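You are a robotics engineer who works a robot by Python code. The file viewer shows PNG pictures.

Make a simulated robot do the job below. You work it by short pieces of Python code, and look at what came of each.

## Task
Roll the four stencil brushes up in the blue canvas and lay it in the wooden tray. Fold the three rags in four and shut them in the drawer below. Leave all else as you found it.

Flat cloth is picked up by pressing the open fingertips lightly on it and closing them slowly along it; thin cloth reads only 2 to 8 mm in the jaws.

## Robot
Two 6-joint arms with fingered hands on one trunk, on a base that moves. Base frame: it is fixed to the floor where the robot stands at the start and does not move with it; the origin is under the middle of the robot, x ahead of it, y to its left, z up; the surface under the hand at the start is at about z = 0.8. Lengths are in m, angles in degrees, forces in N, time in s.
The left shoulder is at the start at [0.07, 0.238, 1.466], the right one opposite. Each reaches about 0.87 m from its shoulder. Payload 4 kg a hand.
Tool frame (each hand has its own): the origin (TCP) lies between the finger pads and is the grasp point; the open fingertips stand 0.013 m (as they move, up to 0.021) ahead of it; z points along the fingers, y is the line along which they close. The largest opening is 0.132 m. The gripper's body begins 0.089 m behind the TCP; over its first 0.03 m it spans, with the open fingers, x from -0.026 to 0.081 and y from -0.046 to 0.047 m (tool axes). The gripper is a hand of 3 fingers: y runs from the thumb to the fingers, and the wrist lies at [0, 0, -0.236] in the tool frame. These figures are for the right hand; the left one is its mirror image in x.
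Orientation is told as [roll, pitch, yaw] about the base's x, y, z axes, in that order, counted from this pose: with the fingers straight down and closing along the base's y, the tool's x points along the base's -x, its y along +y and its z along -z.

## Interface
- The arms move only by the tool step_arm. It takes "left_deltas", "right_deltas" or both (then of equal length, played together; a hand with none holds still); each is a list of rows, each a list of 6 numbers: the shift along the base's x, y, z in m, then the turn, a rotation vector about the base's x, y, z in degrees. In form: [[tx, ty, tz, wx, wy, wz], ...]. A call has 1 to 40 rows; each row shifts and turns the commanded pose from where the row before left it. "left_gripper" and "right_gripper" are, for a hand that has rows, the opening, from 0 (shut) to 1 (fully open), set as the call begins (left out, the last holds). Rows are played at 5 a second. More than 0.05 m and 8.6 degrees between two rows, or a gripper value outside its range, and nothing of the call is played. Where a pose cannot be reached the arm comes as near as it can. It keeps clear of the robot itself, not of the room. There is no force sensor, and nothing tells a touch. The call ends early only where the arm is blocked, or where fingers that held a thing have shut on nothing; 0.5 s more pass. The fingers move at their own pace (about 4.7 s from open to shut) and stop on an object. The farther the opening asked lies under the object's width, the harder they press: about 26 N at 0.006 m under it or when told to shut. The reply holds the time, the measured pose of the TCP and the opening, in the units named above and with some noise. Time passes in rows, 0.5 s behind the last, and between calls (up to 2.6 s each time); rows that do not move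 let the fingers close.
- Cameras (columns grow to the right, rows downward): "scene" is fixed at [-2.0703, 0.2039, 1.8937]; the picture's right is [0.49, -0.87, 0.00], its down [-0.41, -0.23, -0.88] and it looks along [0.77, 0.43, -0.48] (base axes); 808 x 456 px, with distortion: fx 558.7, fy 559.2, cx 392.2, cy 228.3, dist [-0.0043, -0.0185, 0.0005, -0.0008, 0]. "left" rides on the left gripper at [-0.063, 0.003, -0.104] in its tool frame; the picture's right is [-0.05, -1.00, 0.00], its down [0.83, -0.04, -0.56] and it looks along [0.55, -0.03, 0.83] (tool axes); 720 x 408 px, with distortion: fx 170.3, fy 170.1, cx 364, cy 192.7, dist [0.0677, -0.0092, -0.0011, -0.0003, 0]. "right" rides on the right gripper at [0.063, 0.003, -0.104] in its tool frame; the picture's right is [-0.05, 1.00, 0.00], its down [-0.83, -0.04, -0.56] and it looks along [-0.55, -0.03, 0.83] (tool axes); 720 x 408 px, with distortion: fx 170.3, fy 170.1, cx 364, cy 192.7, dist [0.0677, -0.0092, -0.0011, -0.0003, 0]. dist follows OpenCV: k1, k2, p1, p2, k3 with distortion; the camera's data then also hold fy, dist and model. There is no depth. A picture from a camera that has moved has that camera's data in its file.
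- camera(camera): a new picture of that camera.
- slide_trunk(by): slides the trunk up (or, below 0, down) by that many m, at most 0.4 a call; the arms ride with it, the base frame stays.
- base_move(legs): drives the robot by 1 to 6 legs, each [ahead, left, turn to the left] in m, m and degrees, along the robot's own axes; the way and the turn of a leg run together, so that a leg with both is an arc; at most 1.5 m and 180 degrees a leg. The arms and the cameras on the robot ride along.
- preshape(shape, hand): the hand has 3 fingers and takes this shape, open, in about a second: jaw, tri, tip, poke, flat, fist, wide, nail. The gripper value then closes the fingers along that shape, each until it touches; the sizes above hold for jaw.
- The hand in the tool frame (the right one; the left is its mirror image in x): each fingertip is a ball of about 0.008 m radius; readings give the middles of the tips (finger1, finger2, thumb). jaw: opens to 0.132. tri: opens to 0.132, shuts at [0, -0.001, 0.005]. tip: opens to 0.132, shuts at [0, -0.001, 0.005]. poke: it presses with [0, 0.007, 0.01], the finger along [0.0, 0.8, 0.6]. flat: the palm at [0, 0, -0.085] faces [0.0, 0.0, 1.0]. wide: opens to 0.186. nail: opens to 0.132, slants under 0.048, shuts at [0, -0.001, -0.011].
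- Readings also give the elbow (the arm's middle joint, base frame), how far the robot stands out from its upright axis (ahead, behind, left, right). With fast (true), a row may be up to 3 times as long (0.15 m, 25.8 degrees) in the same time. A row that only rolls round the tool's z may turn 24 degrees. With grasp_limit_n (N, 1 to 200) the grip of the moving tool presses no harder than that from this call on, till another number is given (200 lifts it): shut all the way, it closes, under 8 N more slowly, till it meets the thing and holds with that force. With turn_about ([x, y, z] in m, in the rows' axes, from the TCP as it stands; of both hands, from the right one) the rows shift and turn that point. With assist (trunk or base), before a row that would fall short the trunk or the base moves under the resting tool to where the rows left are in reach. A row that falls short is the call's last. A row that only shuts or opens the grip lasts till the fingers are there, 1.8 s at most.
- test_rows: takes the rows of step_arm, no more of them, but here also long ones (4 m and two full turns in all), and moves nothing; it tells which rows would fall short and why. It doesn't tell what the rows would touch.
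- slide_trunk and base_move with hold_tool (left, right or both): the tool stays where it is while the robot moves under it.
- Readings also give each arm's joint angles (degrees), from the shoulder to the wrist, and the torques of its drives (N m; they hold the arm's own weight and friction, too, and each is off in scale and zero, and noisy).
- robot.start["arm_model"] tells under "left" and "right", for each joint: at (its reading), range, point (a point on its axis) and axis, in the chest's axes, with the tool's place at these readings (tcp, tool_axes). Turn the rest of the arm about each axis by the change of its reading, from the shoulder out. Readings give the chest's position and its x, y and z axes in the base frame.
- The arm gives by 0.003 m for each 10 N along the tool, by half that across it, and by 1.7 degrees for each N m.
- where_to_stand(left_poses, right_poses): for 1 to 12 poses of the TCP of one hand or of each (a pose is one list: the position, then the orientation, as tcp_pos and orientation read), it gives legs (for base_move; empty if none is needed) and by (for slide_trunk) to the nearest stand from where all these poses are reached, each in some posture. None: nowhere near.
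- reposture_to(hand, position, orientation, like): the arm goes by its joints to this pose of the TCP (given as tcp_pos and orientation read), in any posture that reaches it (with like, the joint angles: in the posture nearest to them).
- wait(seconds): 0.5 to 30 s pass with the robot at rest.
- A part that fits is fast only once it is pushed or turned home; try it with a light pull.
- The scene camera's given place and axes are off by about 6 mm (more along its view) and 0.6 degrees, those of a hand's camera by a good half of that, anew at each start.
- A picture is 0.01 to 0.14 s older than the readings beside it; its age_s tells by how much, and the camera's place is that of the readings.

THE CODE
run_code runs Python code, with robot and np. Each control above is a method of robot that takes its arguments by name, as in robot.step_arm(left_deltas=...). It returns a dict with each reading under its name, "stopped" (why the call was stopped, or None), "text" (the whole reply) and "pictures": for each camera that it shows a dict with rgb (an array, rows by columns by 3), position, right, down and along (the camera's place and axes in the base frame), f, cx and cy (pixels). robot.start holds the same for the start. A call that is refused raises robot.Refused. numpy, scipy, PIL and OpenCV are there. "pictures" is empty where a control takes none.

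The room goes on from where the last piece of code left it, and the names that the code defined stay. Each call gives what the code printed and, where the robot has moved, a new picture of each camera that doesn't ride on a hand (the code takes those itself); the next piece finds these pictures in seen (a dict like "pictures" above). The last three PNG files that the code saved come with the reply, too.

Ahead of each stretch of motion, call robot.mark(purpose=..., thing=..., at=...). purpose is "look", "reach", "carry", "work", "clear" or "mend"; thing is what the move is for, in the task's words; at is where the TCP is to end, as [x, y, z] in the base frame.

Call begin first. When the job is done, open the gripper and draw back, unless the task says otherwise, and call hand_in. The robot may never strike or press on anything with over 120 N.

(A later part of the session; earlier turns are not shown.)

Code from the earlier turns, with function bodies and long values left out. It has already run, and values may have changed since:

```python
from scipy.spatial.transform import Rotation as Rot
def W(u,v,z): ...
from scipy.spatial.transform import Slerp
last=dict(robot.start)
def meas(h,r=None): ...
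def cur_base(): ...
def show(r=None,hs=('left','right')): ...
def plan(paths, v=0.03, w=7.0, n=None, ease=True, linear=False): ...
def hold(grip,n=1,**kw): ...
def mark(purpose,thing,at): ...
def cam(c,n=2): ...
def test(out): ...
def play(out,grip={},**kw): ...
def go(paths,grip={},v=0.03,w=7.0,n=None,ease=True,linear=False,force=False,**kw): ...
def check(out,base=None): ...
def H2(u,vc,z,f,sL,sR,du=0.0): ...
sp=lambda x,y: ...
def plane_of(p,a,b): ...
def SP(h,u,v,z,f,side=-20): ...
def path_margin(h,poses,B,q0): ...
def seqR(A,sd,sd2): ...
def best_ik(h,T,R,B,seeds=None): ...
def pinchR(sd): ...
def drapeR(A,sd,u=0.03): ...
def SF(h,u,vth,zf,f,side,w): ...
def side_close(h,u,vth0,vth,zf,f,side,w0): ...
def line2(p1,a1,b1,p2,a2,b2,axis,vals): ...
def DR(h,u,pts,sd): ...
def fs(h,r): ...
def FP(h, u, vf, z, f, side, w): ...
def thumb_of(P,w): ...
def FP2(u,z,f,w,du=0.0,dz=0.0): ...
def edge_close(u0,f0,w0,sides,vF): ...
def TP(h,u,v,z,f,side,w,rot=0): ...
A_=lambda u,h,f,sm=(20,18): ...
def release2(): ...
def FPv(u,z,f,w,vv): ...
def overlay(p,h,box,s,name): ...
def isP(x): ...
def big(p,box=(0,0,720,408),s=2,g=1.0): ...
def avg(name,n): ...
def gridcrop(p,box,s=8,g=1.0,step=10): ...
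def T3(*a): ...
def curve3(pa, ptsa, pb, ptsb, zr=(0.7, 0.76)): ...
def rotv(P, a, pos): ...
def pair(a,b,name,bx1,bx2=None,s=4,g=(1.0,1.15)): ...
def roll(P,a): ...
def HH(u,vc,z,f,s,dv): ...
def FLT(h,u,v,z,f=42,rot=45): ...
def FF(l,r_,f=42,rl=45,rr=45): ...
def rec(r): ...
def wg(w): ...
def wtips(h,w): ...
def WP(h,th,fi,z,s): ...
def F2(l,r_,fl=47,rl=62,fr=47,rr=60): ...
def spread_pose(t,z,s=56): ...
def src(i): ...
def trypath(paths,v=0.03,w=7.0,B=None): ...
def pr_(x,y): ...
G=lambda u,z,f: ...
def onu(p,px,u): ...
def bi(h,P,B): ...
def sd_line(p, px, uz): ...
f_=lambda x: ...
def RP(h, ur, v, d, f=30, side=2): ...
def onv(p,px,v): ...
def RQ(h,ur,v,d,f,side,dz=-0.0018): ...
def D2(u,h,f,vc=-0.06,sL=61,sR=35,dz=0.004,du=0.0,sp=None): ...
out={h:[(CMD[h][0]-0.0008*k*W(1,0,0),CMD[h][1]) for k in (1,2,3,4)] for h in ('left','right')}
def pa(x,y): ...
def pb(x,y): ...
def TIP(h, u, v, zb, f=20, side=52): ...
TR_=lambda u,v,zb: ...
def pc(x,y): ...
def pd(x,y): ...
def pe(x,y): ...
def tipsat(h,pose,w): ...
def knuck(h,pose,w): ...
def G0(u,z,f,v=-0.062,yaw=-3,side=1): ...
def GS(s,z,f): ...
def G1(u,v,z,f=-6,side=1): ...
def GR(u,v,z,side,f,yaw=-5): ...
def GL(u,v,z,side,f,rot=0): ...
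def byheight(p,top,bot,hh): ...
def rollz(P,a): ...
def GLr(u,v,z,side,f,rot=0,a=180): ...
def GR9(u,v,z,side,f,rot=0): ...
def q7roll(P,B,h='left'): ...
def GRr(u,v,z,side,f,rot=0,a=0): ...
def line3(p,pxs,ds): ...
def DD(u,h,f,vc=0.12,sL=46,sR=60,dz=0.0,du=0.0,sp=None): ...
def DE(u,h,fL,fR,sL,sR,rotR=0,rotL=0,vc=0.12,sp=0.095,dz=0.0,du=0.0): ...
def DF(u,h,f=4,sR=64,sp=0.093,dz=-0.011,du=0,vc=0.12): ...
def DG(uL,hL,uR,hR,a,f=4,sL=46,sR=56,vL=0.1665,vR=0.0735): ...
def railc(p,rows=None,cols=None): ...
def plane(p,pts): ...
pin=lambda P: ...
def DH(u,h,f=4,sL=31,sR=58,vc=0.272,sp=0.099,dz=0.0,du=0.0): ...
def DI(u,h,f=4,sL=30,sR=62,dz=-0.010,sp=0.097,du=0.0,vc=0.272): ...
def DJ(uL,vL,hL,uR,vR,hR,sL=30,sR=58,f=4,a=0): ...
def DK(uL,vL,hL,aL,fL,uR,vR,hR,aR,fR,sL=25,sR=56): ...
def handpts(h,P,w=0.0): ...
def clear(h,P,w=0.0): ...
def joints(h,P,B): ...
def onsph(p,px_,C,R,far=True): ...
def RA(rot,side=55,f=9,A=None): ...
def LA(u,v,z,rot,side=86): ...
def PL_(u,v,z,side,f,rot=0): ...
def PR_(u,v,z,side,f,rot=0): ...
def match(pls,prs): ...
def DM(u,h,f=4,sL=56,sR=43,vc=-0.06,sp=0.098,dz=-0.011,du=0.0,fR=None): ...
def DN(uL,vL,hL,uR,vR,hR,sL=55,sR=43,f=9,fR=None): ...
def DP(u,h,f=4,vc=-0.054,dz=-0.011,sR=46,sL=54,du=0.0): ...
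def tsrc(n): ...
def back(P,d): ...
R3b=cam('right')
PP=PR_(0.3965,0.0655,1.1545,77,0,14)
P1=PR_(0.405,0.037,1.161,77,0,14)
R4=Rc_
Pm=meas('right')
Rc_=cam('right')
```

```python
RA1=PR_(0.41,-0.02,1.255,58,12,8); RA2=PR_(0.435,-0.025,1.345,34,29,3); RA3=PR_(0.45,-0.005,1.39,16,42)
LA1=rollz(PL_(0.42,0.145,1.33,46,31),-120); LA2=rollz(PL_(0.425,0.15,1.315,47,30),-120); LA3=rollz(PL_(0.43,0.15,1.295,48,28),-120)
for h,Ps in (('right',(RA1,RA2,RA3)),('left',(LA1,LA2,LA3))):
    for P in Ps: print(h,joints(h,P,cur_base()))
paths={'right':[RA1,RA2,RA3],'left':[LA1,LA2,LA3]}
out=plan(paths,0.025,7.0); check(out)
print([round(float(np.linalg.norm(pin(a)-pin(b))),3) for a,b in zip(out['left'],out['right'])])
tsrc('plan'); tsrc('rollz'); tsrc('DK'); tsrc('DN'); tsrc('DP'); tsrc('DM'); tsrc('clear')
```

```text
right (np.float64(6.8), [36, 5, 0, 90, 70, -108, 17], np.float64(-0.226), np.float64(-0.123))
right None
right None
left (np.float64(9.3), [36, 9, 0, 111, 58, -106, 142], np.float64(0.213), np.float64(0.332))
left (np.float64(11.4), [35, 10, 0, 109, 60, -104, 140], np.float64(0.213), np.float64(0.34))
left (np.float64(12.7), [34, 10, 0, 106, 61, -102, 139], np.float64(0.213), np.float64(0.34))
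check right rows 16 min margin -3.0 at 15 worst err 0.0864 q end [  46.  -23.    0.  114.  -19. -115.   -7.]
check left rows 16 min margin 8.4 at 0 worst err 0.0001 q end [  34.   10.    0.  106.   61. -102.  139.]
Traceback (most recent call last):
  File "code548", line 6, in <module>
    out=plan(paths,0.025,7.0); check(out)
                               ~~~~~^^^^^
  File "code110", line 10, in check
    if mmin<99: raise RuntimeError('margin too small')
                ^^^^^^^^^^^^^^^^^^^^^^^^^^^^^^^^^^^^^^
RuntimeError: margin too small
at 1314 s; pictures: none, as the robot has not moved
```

```python
B=cur_base(); print(B)
for z in (1.33,1.39):
  for u in (0.45,0.50):
    for side,f in ((16,42),(16,52),(16,62),(30,40),(30,50),(42,35),(42,45)):
        print(z,u,side,f,joints('right',PR_(u,-0.01,z,side,f),B))
```

```text
(-0.14, 0.0557, -4.3, 1.4592)
1.33 0.45 16 42 None
1.33 0.45 16 52 None
1.33 0.45 16 62 None
1.33 0.45 30 40 (np.float64(1.0), [37, -17, 0, 115, 14, -111, 4], np.float64(-0.193), np.float64(-0.101))
1.33 0.45 30 50 (np.float64(-3.9), [30, -20, 0, 120, 12, -102, -4], np.float64(-0.193), np.float64(-0.086))
1.33 0.45 42 35 (np.float64(7.8), [39, -5, 0, 108, 39, -107, 14], np.float64(-0.193), np.float64(-0.123))
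1.33 0.45 42 45 (np.float64(11.0), [33, -6, 0, 114, 37, -100, 6], np.float64(-0.193), np.float64(-0.123))
1.33 0.5 16 42 None
1.33 0.5 16 52 None
1.33 0.5 16 62 None
1.33 0.5 30 40 (np.float64(6.4), [42, -13, 0, 103, 18, -104, 5], np.float64(-0.193), np.float64(-0.103))
1.33 0.5 30 50 (np.float64(2.7), [36, -15, 0, 109, 16, -96, -2], np.float64(-0.193), np.float64(-0.103))
1.33 0.5 42 35 (np.float64(13.3), [44, -4, 0, 96, 39, -102, 10], np.float64(-0.193), np.float64(-0.123))
1.33 0.5 42 45 (np.float64(14.0), [39, -4, 0, 102, 38, -95, 3], np.float64(-0.193), np.float64(-0.123))
1.39 0.45 16 42 None
1.39 0.45 16 52 None
1.39 0.45 16 62 None
1.39 0.45 30 40 None
1.39 0.45 30 50 (np.float64(-0.2), [40, -19, 0, 119, 12, -110, 1], np.float64(-0.193), np.float64(-0.089))
1.39 0.45 42 35 (np.float64(2.7), [47, -5, 0, 107, 41, -112, 19], np.float64(-0.193), np.float64(-0.123))
1.39 0.45 42 45 (np.float64(8.7), [42, -5, 0, 113, 38, -106, 12], np.float64(-0.193), np.float64(-0.123))
1.39 0.5 16 42 None
1.39 0.5 16 52 None
1.39 0.5 16 62 None
1.39 0.5 30 40 (np.float64(5.2), [51, -12, 0, 101, 19, -110, 9], np.float64(-0.193), np.float64(-0.103))
1.39 0.5 30 50 (np.float64(5.4), [44, -14, 0, 108, 16, -103, 2], np.float64(-0.193), np.float64(-0.103))
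1.39 0.5 42 35 (np.float64(8.7), [52, -4, 0, 94, 40, -106, 15], np.float64(-0.193), np.float64(-0.123))
1.39 0.5 42 45 (np.float64(14.6), [47, -4, 0, 101, 38, -100, 8], np.float64(-0.193), np.float64(-0.123))
at 1314 s; pictures: none, as the robot has not moved
```

```python
RA1=PR_(0.415,-0.03,1.24,60,12,8); RA2=PR_(0.445,-0.085,1.33,38,32,3); RA3=PR_(0.47,-0.105,1.39,20,49)
LA1=rollz(PL_(0.425,0.125,1.33,48,31),-120); LA2=rollz(PL_(0.44,0.085,1.315,53,30),-120); LA3=rollz(PL_(0.455,0.05,1.295,58,28),-120)
for h,Ps in (('right',(RA1,RA2,RA3)),('left',(LA1,LA2,LA3,PL_(0.47,0.05,1.2,84,5),PL_(0.47,-0.04,1.2,84,5)))):
    for P in Ps: print(h,joints(h,P,cur_base()))
paths={'right':[RA1,RA2,RA3],'left':[LA1,LA2,LA3]}
out=plan(paths,0.025,7.0); check(out)
print([round(float(np.linalg.norm(pin(a)-pin(b))),3) for a,b in zip(out['left'],out['right'])])
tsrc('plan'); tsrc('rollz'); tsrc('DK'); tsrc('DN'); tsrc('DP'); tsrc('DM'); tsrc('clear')
```

```text
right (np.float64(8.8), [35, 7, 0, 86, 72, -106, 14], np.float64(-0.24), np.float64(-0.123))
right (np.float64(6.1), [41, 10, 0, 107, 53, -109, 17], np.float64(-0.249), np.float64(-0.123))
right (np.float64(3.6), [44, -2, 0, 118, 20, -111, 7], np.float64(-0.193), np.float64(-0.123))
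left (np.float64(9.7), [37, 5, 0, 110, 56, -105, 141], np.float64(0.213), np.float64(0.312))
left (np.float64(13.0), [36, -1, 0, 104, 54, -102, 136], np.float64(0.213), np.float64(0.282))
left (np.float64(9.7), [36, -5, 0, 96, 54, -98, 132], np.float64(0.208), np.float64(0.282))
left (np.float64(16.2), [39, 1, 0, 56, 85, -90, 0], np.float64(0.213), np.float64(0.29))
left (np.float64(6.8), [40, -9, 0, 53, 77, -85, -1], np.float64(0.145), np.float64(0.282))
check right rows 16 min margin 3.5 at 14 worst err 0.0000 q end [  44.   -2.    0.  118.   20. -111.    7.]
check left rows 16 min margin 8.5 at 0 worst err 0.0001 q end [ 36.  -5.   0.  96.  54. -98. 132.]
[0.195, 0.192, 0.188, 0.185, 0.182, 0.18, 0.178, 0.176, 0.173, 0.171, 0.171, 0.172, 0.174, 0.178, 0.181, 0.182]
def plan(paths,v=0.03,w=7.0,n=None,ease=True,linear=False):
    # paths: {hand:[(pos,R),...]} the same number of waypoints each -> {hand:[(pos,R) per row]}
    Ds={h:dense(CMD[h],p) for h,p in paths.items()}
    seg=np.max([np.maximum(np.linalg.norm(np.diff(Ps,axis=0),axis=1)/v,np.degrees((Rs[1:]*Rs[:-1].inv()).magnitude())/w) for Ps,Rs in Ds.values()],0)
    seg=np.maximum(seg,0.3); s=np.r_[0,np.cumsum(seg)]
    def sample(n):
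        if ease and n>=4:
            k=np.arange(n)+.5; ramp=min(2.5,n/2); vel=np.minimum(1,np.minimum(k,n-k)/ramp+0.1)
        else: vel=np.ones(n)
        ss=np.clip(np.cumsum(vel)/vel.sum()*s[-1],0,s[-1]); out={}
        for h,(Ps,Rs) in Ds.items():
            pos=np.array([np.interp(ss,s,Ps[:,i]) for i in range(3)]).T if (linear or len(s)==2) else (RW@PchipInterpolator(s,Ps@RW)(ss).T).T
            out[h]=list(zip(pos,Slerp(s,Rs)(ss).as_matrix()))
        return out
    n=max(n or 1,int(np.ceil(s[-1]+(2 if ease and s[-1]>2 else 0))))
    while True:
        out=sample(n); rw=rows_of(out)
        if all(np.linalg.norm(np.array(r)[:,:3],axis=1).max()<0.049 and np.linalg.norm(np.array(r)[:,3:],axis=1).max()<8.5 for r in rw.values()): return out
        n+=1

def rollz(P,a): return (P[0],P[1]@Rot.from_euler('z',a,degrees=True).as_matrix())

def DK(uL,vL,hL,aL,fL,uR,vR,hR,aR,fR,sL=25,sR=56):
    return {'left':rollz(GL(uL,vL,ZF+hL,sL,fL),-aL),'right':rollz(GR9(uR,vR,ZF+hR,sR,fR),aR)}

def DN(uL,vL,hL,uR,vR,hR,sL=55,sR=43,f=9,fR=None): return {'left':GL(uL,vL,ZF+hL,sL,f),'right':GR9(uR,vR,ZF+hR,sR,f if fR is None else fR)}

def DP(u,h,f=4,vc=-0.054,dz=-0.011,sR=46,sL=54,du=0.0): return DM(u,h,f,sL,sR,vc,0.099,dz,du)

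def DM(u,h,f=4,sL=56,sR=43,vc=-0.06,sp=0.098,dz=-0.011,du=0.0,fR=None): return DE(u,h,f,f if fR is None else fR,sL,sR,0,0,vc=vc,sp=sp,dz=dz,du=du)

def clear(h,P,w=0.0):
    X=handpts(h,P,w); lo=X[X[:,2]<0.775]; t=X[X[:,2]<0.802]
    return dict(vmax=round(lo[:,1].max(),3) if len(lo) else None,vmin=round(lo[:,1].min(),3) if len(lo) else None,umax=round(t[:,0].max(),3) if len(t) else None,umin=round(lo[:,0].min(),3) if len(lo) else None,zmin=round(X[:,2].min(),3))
at 1314 s; pictures: none, as the robot has not moved
```

```python
RA2=PR_(0.452,-0.08,1.33,39,32,3); RA3=PR_(0.485,-0.10,1.39,21,49)
LA2=rollz(PL_(0.445,0.088,1.315,53,30),-120); LA3=rollz(PL_(0.468,0.055,1.295,58,28),-120)
mark('work','grey rag',RA3[0])
r=go({'right':[RA1,RA2,RA3],'left':[LA1,LA2,LA3]},v=0.025)
Lc=cam('left'); Rc_=cam('right')
big(Lc).save('l.png'); big(Rc_,g=1.1).save('r.png')
```

```text
check right rows 16 min margin 5.5 at 13 worst err 0.0000 q end [  45.   -2.    0.  114.   20. -109.    7.]
check left rows 16 min margin 8.5 at 0 worst err 0.0001 q end [ 38.  -4.   0.  92.  55. -97. 130.]
t 1317.4 stopped None base [-0.14, 0.0557, -4.3] chest z 1.4592
right uvz [ 0.4816 -0.1026  1.3933] err mm [ 0.2 -0.8  0.2] rot err [-0.1  0.   0.1] w 0.0 q [45.2, -0.7, 0.0, 114.5, 21.4, -109.3, 7.3] tq [15.8, -0.34, -0.19, 3.71, 0.06, 0.68, -0.03]
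left uvz [0.4663 0.0579 1.2976] err mm [-0.5 -1.3  0.3] rot err [ 0.1 -0.   0. ] w 0.0 q [38.2, -4.7, 0.0, 92.6, 53.8, -96.9, 130.5] tq [14.91, -1.29, 0.33, 5.11, 0.56, 0.47, 0.12]
at 1318 s; pictures: scene, l.png, r.png
```

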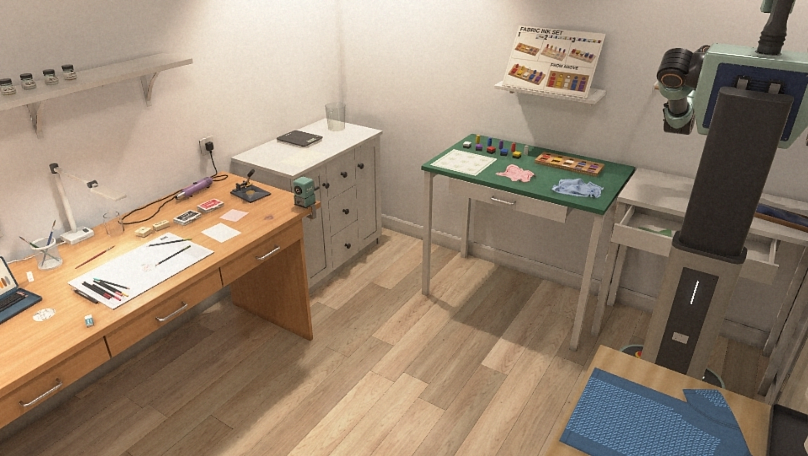

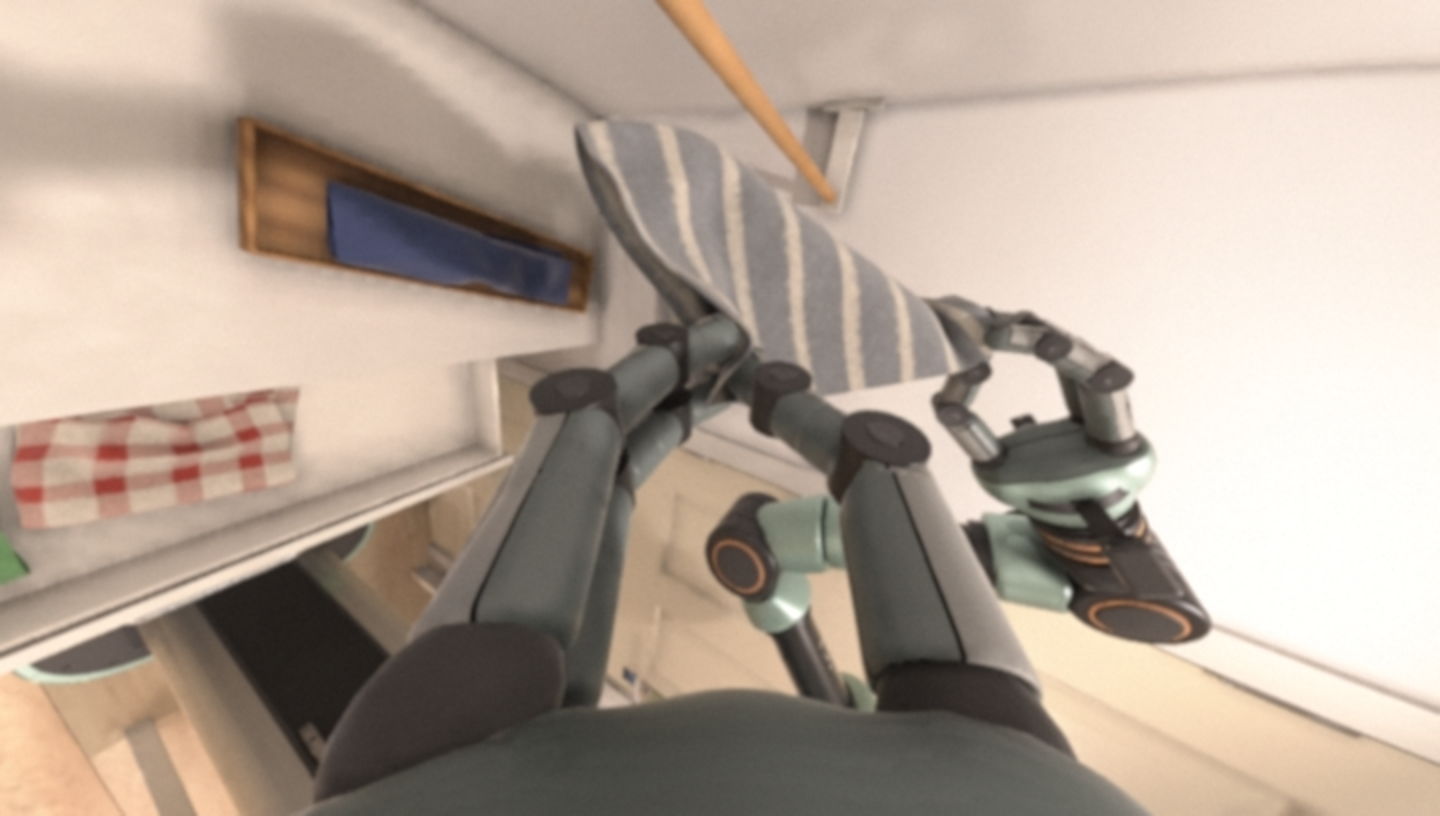

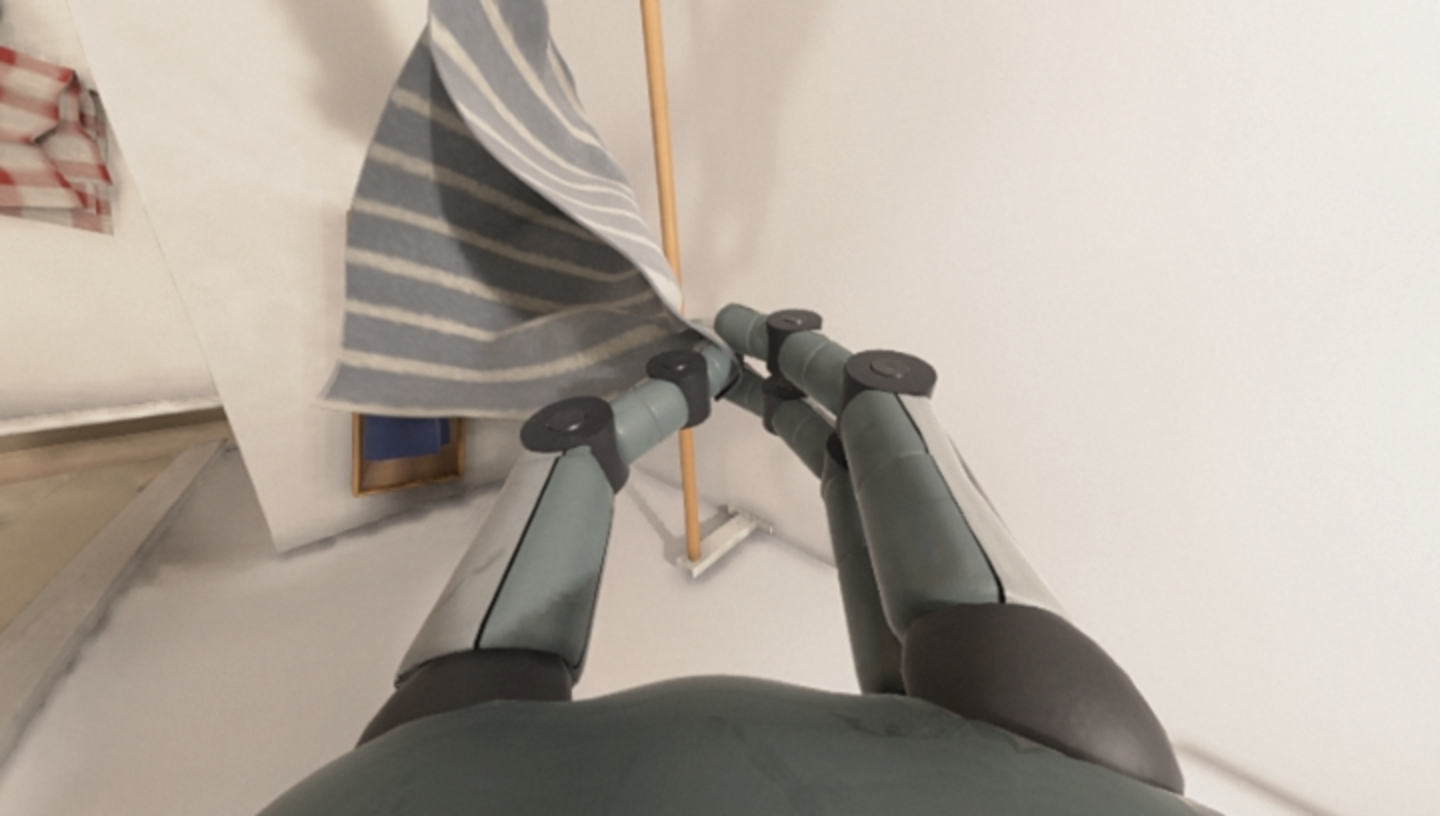

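```python
mark('clear','grey rag',W(0.465,0.08,1.30))
r=hold({'left':0.036},n=3)
LB1=rollz(PL_(0.462,0.095,1.305,62,25),-105); LB2=rollz(PL_(0.468,0.11,1.25,74,14),-50); LB3=PL_(0.475,0.085,1.195,84,5)
mark('reach','grey rag corner',LB3[0])
r=go({'left':[LB1,LB2,LB3]},v=0.025,w=8.0)
Lc=cam('left'); Rc_=cam('right')
big(Lc).save('l.png'); big(Rc_,g=1.1).save('r.png')
```

```text
t 1319.1 stopped None base [-0.14, 0.0557, -4.3] chest z 1.4592
left uvz [0.4663 0.058  1.2975] err mm [-0.5 -1.2  0.2] rot err [ 0.1 -0.   0.1] w 0.0356 q [38.2, -4.7, 0.0, 92.7, 53.8, -96.9, 130.6] tq [15.4, -1.18, 0.3, 4.82, 0.62, 0.45, 0.07]
check left rows 15 min margin 13.2 at 0 worst err 0.0000 q end [ 40.   5.   0.  52.  88. -93.  -3.]
t 1322.6 stopped None base [-0.14, 0.0557, -4.3] chest z 1.4592
left uvz [0.4752 0.0891 1.1958] err mm [ 0.2 -0.9  0.3] rot err [-0.  -0.2  0. ] w 0.0356 q [40.2, 4.1, 0.0, 53.0, 87.2, -92.3, -2.4] tq [16.05, 0.99, 0.36, 5.74, 0.88, 0.05, 0.14]
at 1323 s; pictures: scene, l.png, r.png
```

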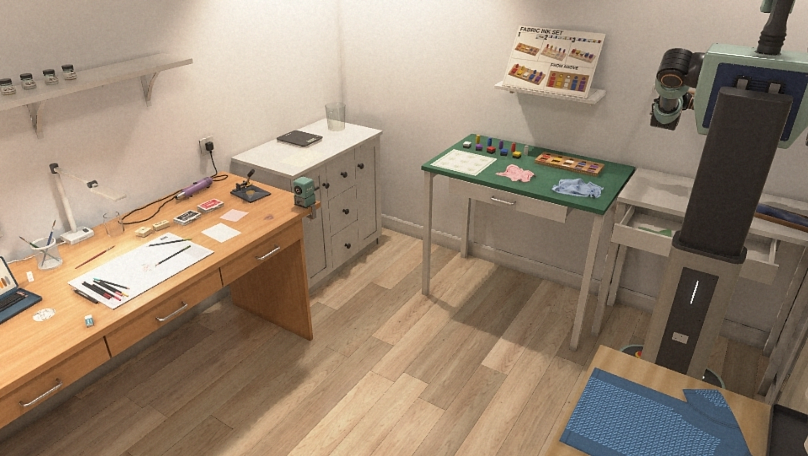

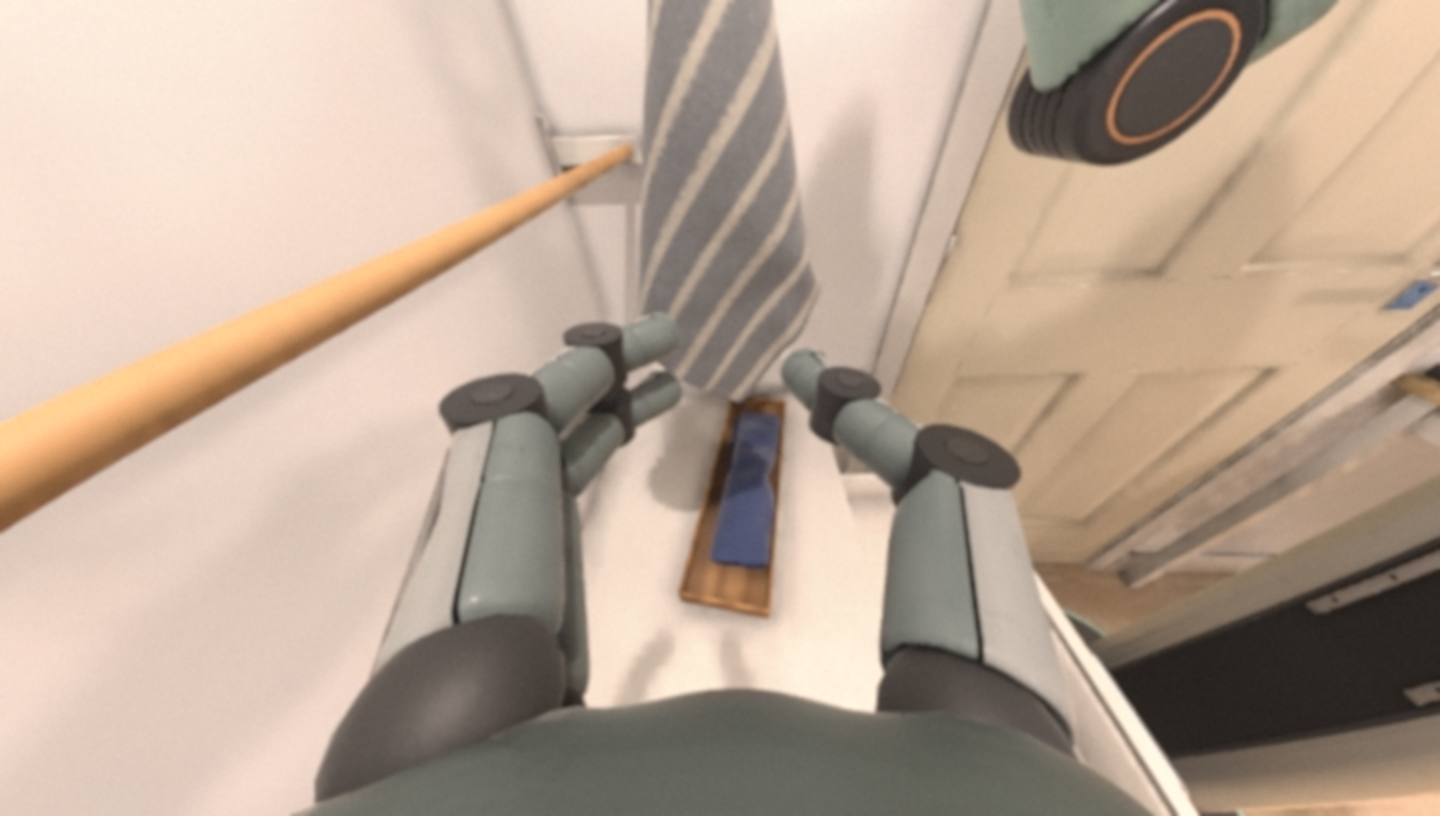

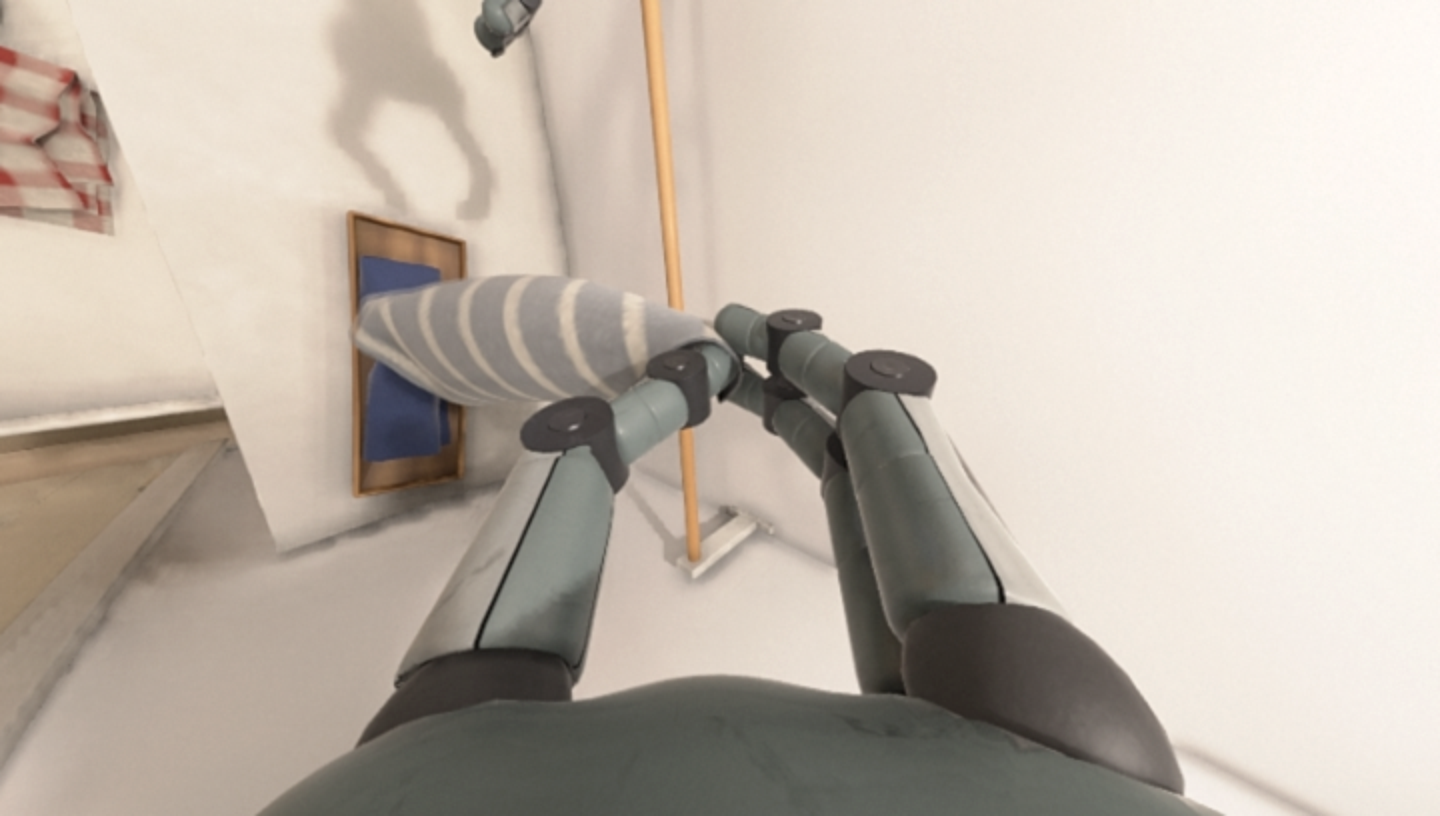

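```python
Lc=cam('left'); Rc_=cam('right')
gridcrop(Lc,(290,40,450,220),s=6,g=1.0,step=10).save('l.png')
gridcrop(Rc_,(160,110,380,240),s=6,g=1.1,step=10).save('r.png')
```

```text
at 1326 s; pictures: l.png, r.png
```

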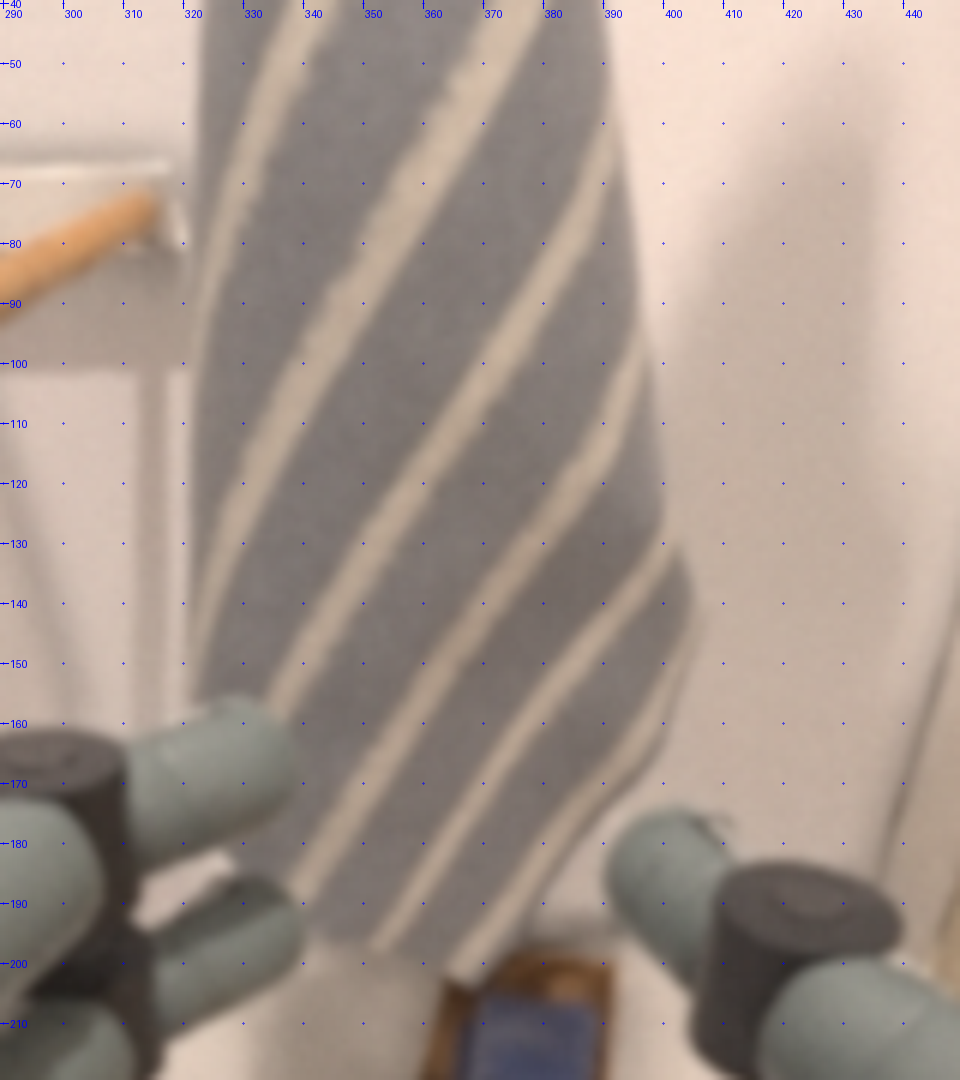

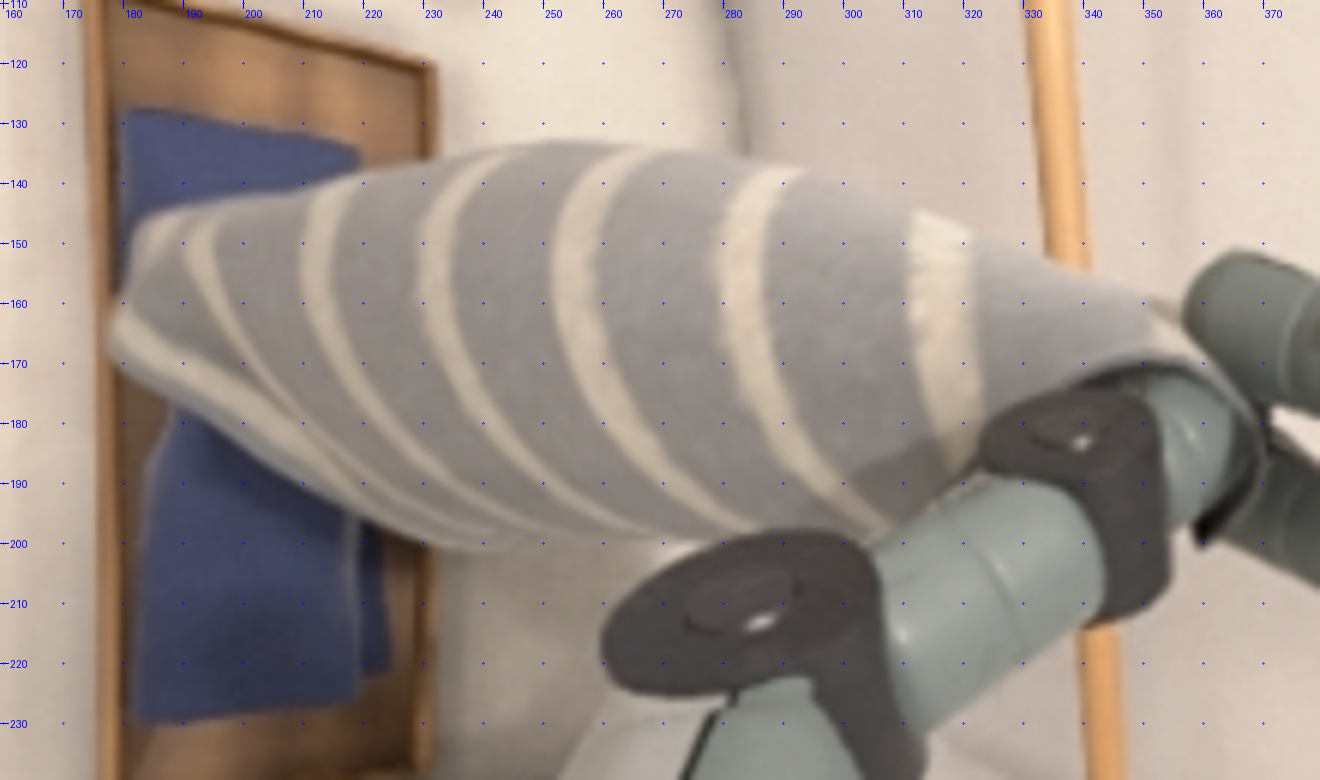

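```python
print([(j['range']) for j in robot.start['arm_model']['right']['joints']] if 'joints' in robot.start['arm_model']['right'] else robot.start['arm_model']['right'].keys())
RA3b=PR_(0.485,-0.085,1.385,24,46)
def mid(P,Q,t):
    return (P[0]*(1-t)+Q[0]*t, Slerp([0,1],Rot.from_matrix([P[1],Q[1]]))(t).as_matrix())
paths={'right':[rollz(mid(RA3,RA3b,0.5),-68),rollz(RA3b,-135)]}
print(trypath(paths,w=8.0))
mark('work','grey rag',RA3b[0])
r=go(paths,w=8.0)
```

```text
dict_keys(['at', 'range', 'point', 'axis', 'slides', 'tcp', 'tool_axes'])
check right rows 19 min margin 5.1 at 18 worst err 0.0001 q end [  46.   -2.    0.  112.   23. -110. -127.]
True
check right rows 19 min margin 5.1 at 18 worst err 0.0001 q end [  46.   -2.    0.  112.   23. -110. -127.]
t 1330.2 stopped None base [-0.14, 0.0557, -4.3] chest z 1.4592
right uvz [ 0.483  -0.0868  1.3879] err mm [ 1.3  0.2 -0.3] rot err [-0.2 -0.   0.1] w 0.0 q [46.2, -1.7, 0.0, 111.7, 23.6, -110.1, -126.6] tq [15.47, -0.06, -0.21, 4.33, 0.18, 0.66, 0.01]
at 1330 s; pictures: scene
```

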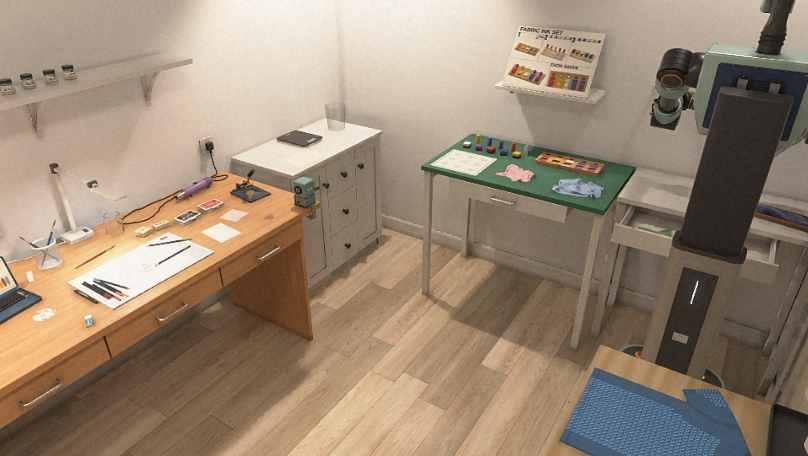

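```python
Lc=cam('left'); Rc_=cam('right')
big(Lc).save('l.png'); big(Rc_,g=1.1).save('r.png')
```

```text
at 1331 s; pictures: l.png, r.png
```

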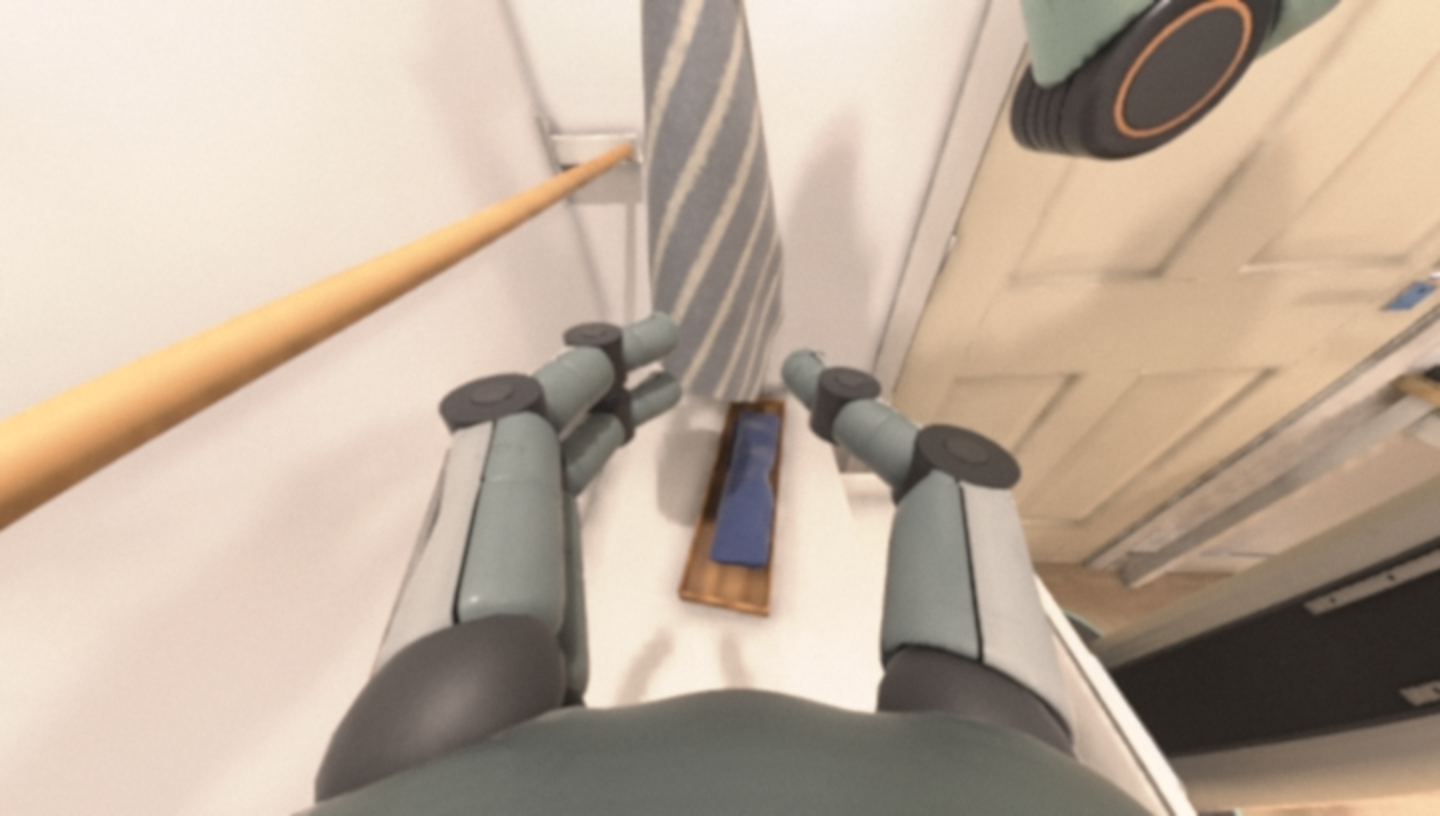

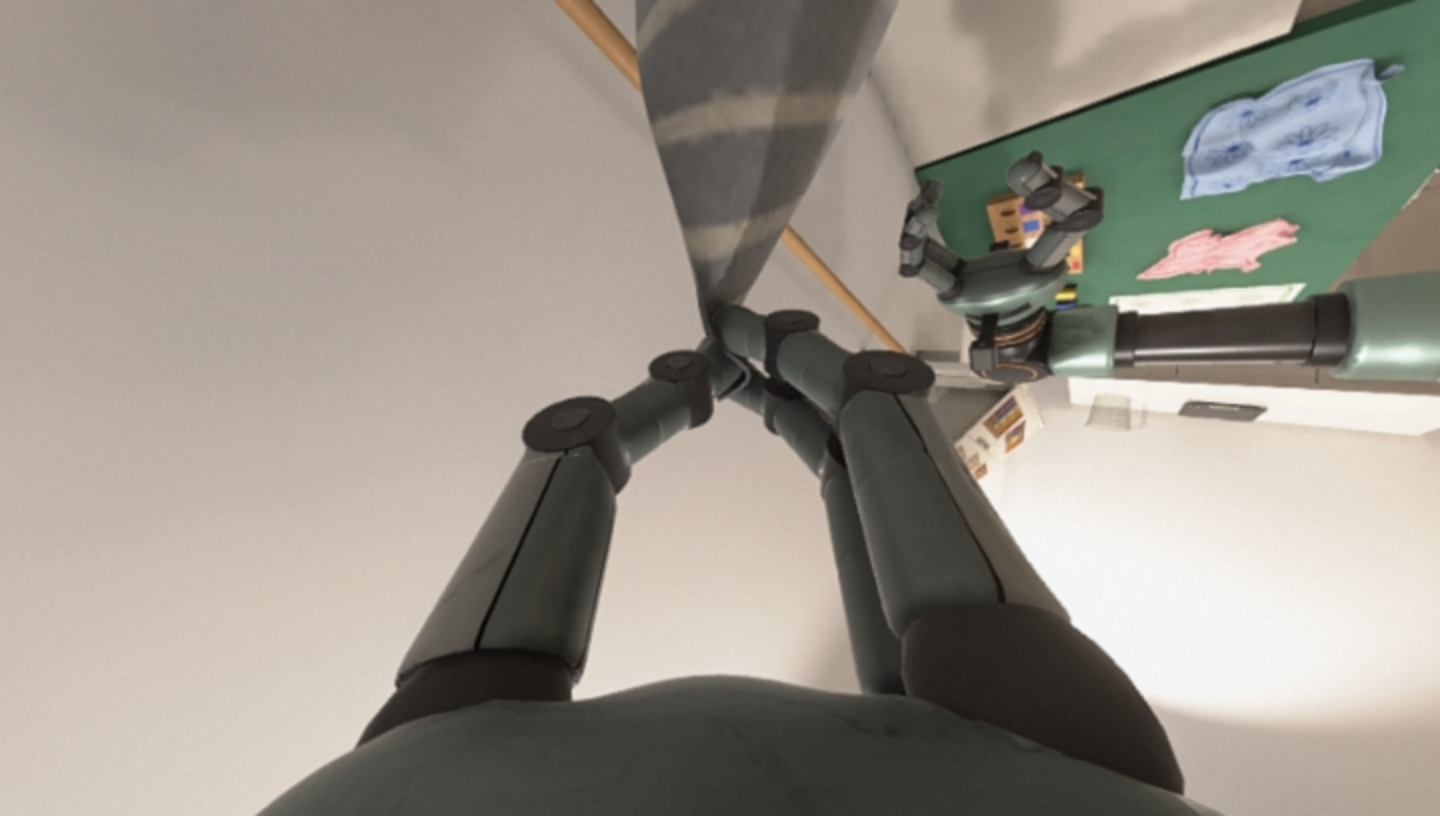

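```python
print(robot.start['arm_model']['right']['range'])
RA3c=PR_(0.485,-0.07,1.375,27,44)
paths={'right':[rollz(RA3b,-55),rollz(mid(RA3b,RA3c,0.5),25),rollz(RA3c,105)]}
out=plan(paths,w=8.0); check(out)
# first the pure-roll part, in longer rows
n=14; a=np.r_[5,11,np.full(9,15.5),12.5,7]; a=a*(170/a.sum())
ps=[rollz(RA3b,-135+x) for x in np.cumsum(a)]
rest=[rollz(mid(RA3b,RA3c,t),35+70*t) for t in np.cumsum([1,1,1,1,1,1,1,1,0.7,0.35])/9.05]
a=np.r_[6,12,np.full(9,15.5),12.5]; a=a*(170/a.sum()); ps=[rollz(RA3b,-135+x) for x in np.cumsum(a)]
out={'right':ps+rest}; check(out); print(test(out)[:200])
mark('mend','grey rag',RA3c[0])
r=play(out); show(r,['right'])
```

```text
[[-66.0, 170.0], [-23.0, 147.0], [0.0, 0.0], [2.0, 144.0], [-164.0, 164.0], [-115.0, 115.0], [-172.0, 172.0]]
check right rows 33 min margin 4.8 at 14 worst err 0.0001 q end [  45.   -3.    0.  110.   25. -109.  114.]
check right rows 22 min margin 5.0 at 0 worst err 0.0001 q end [  45.   -3.    0.  110.   25. -109.  114.]
every row is in reach
right fingertips at the last pose, as now bent (base frame): [[0.488, -0.112, 1.38], [0.471, -0.106, 1.364], [0.478, -0.105, 1.376]]
t 1338.7 stopped None base [-0.14, 0.0557, -4.3] chest z 1.4592
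right uvz [ 0.4822 -0.0725  1.3779] err mm [ 0.3 -0.3 -0.3] rot err [-0.   0.1 -0.1] w 0.0 q [45.5, -2.4, 0.0, 110.2, 26.1, -109.5, 114.5] tq [15.76, 0.06, -0.19, 4.44, 0.29, 0.86, 0.07]
at 1339 s; pictures: scene
```

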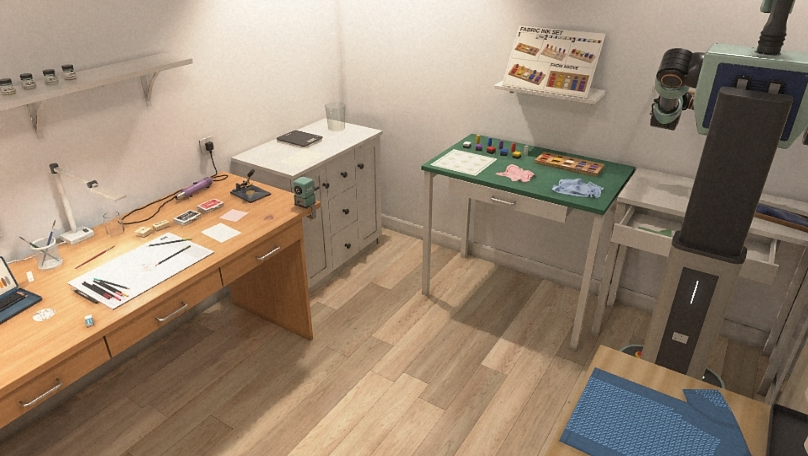

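```python
Lc=cam('left'); Rc_=cam('right')
big(Lc).save('l.png'); big(Rc_,g=1.1).save('r.png')
```

```text
at 1340 s; pictures: l.png, r.png
```

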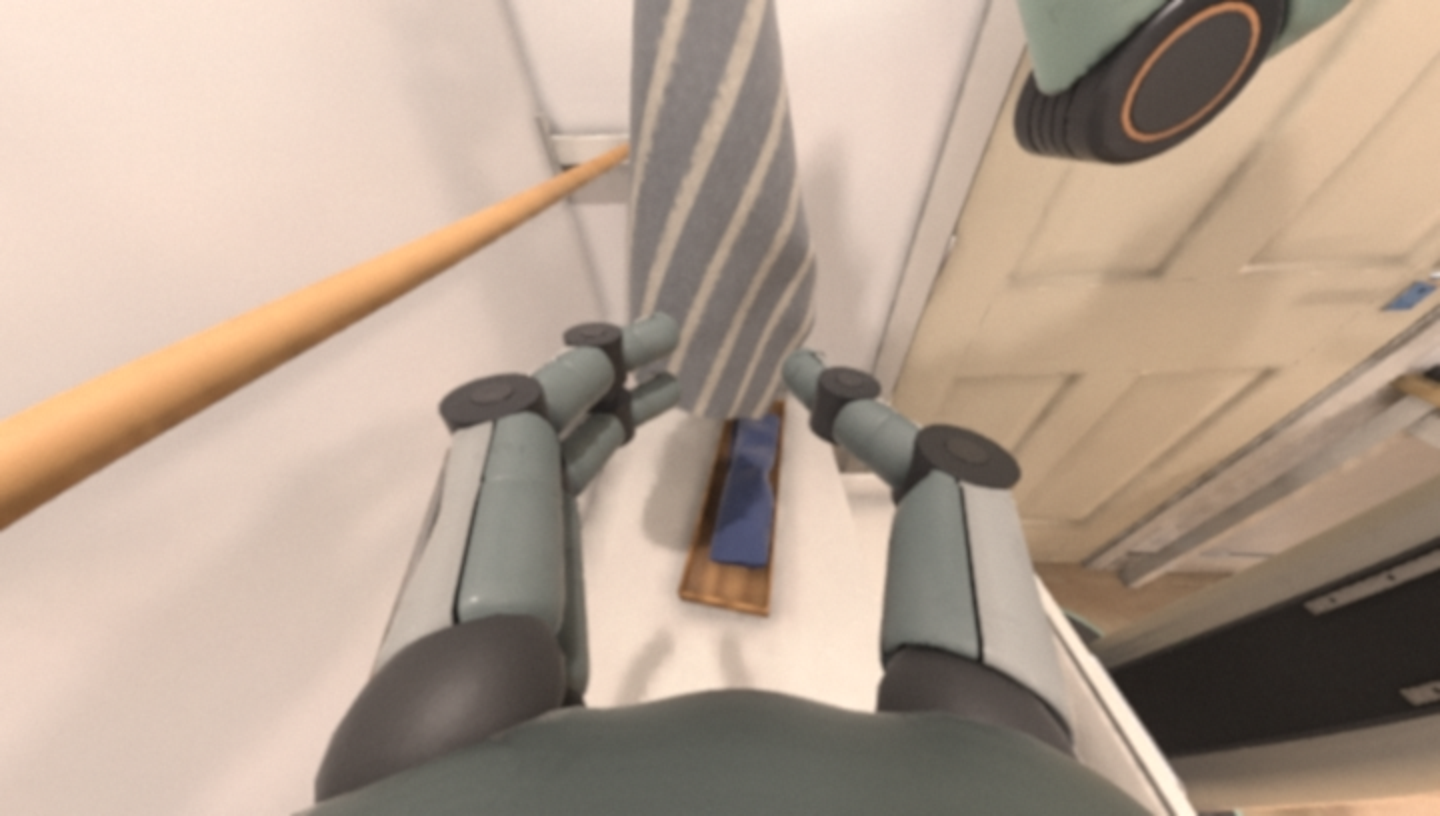

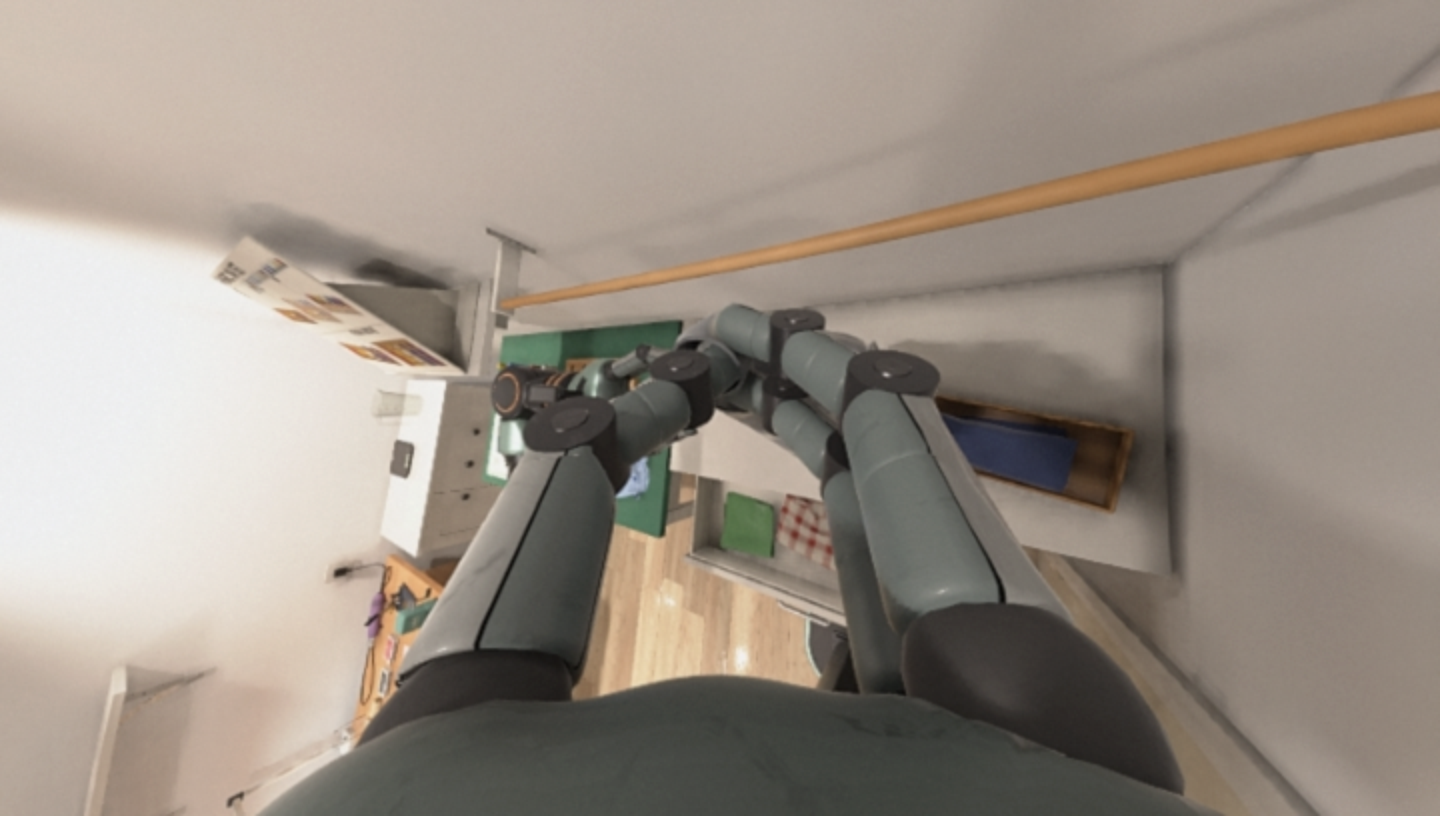

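```python
L0=Lc
Lc=cam('left'); Rc_=cam('right')
pair(L0,Lc,'l.png',(290,0,440,230),s=4,g=(1,1))
gridcrop(Rc_,(320,130,460,240),s=8,g=1.3,step=10).save('r.png')
```

```text
at 1342 s; pictures: l.png, r.png
```

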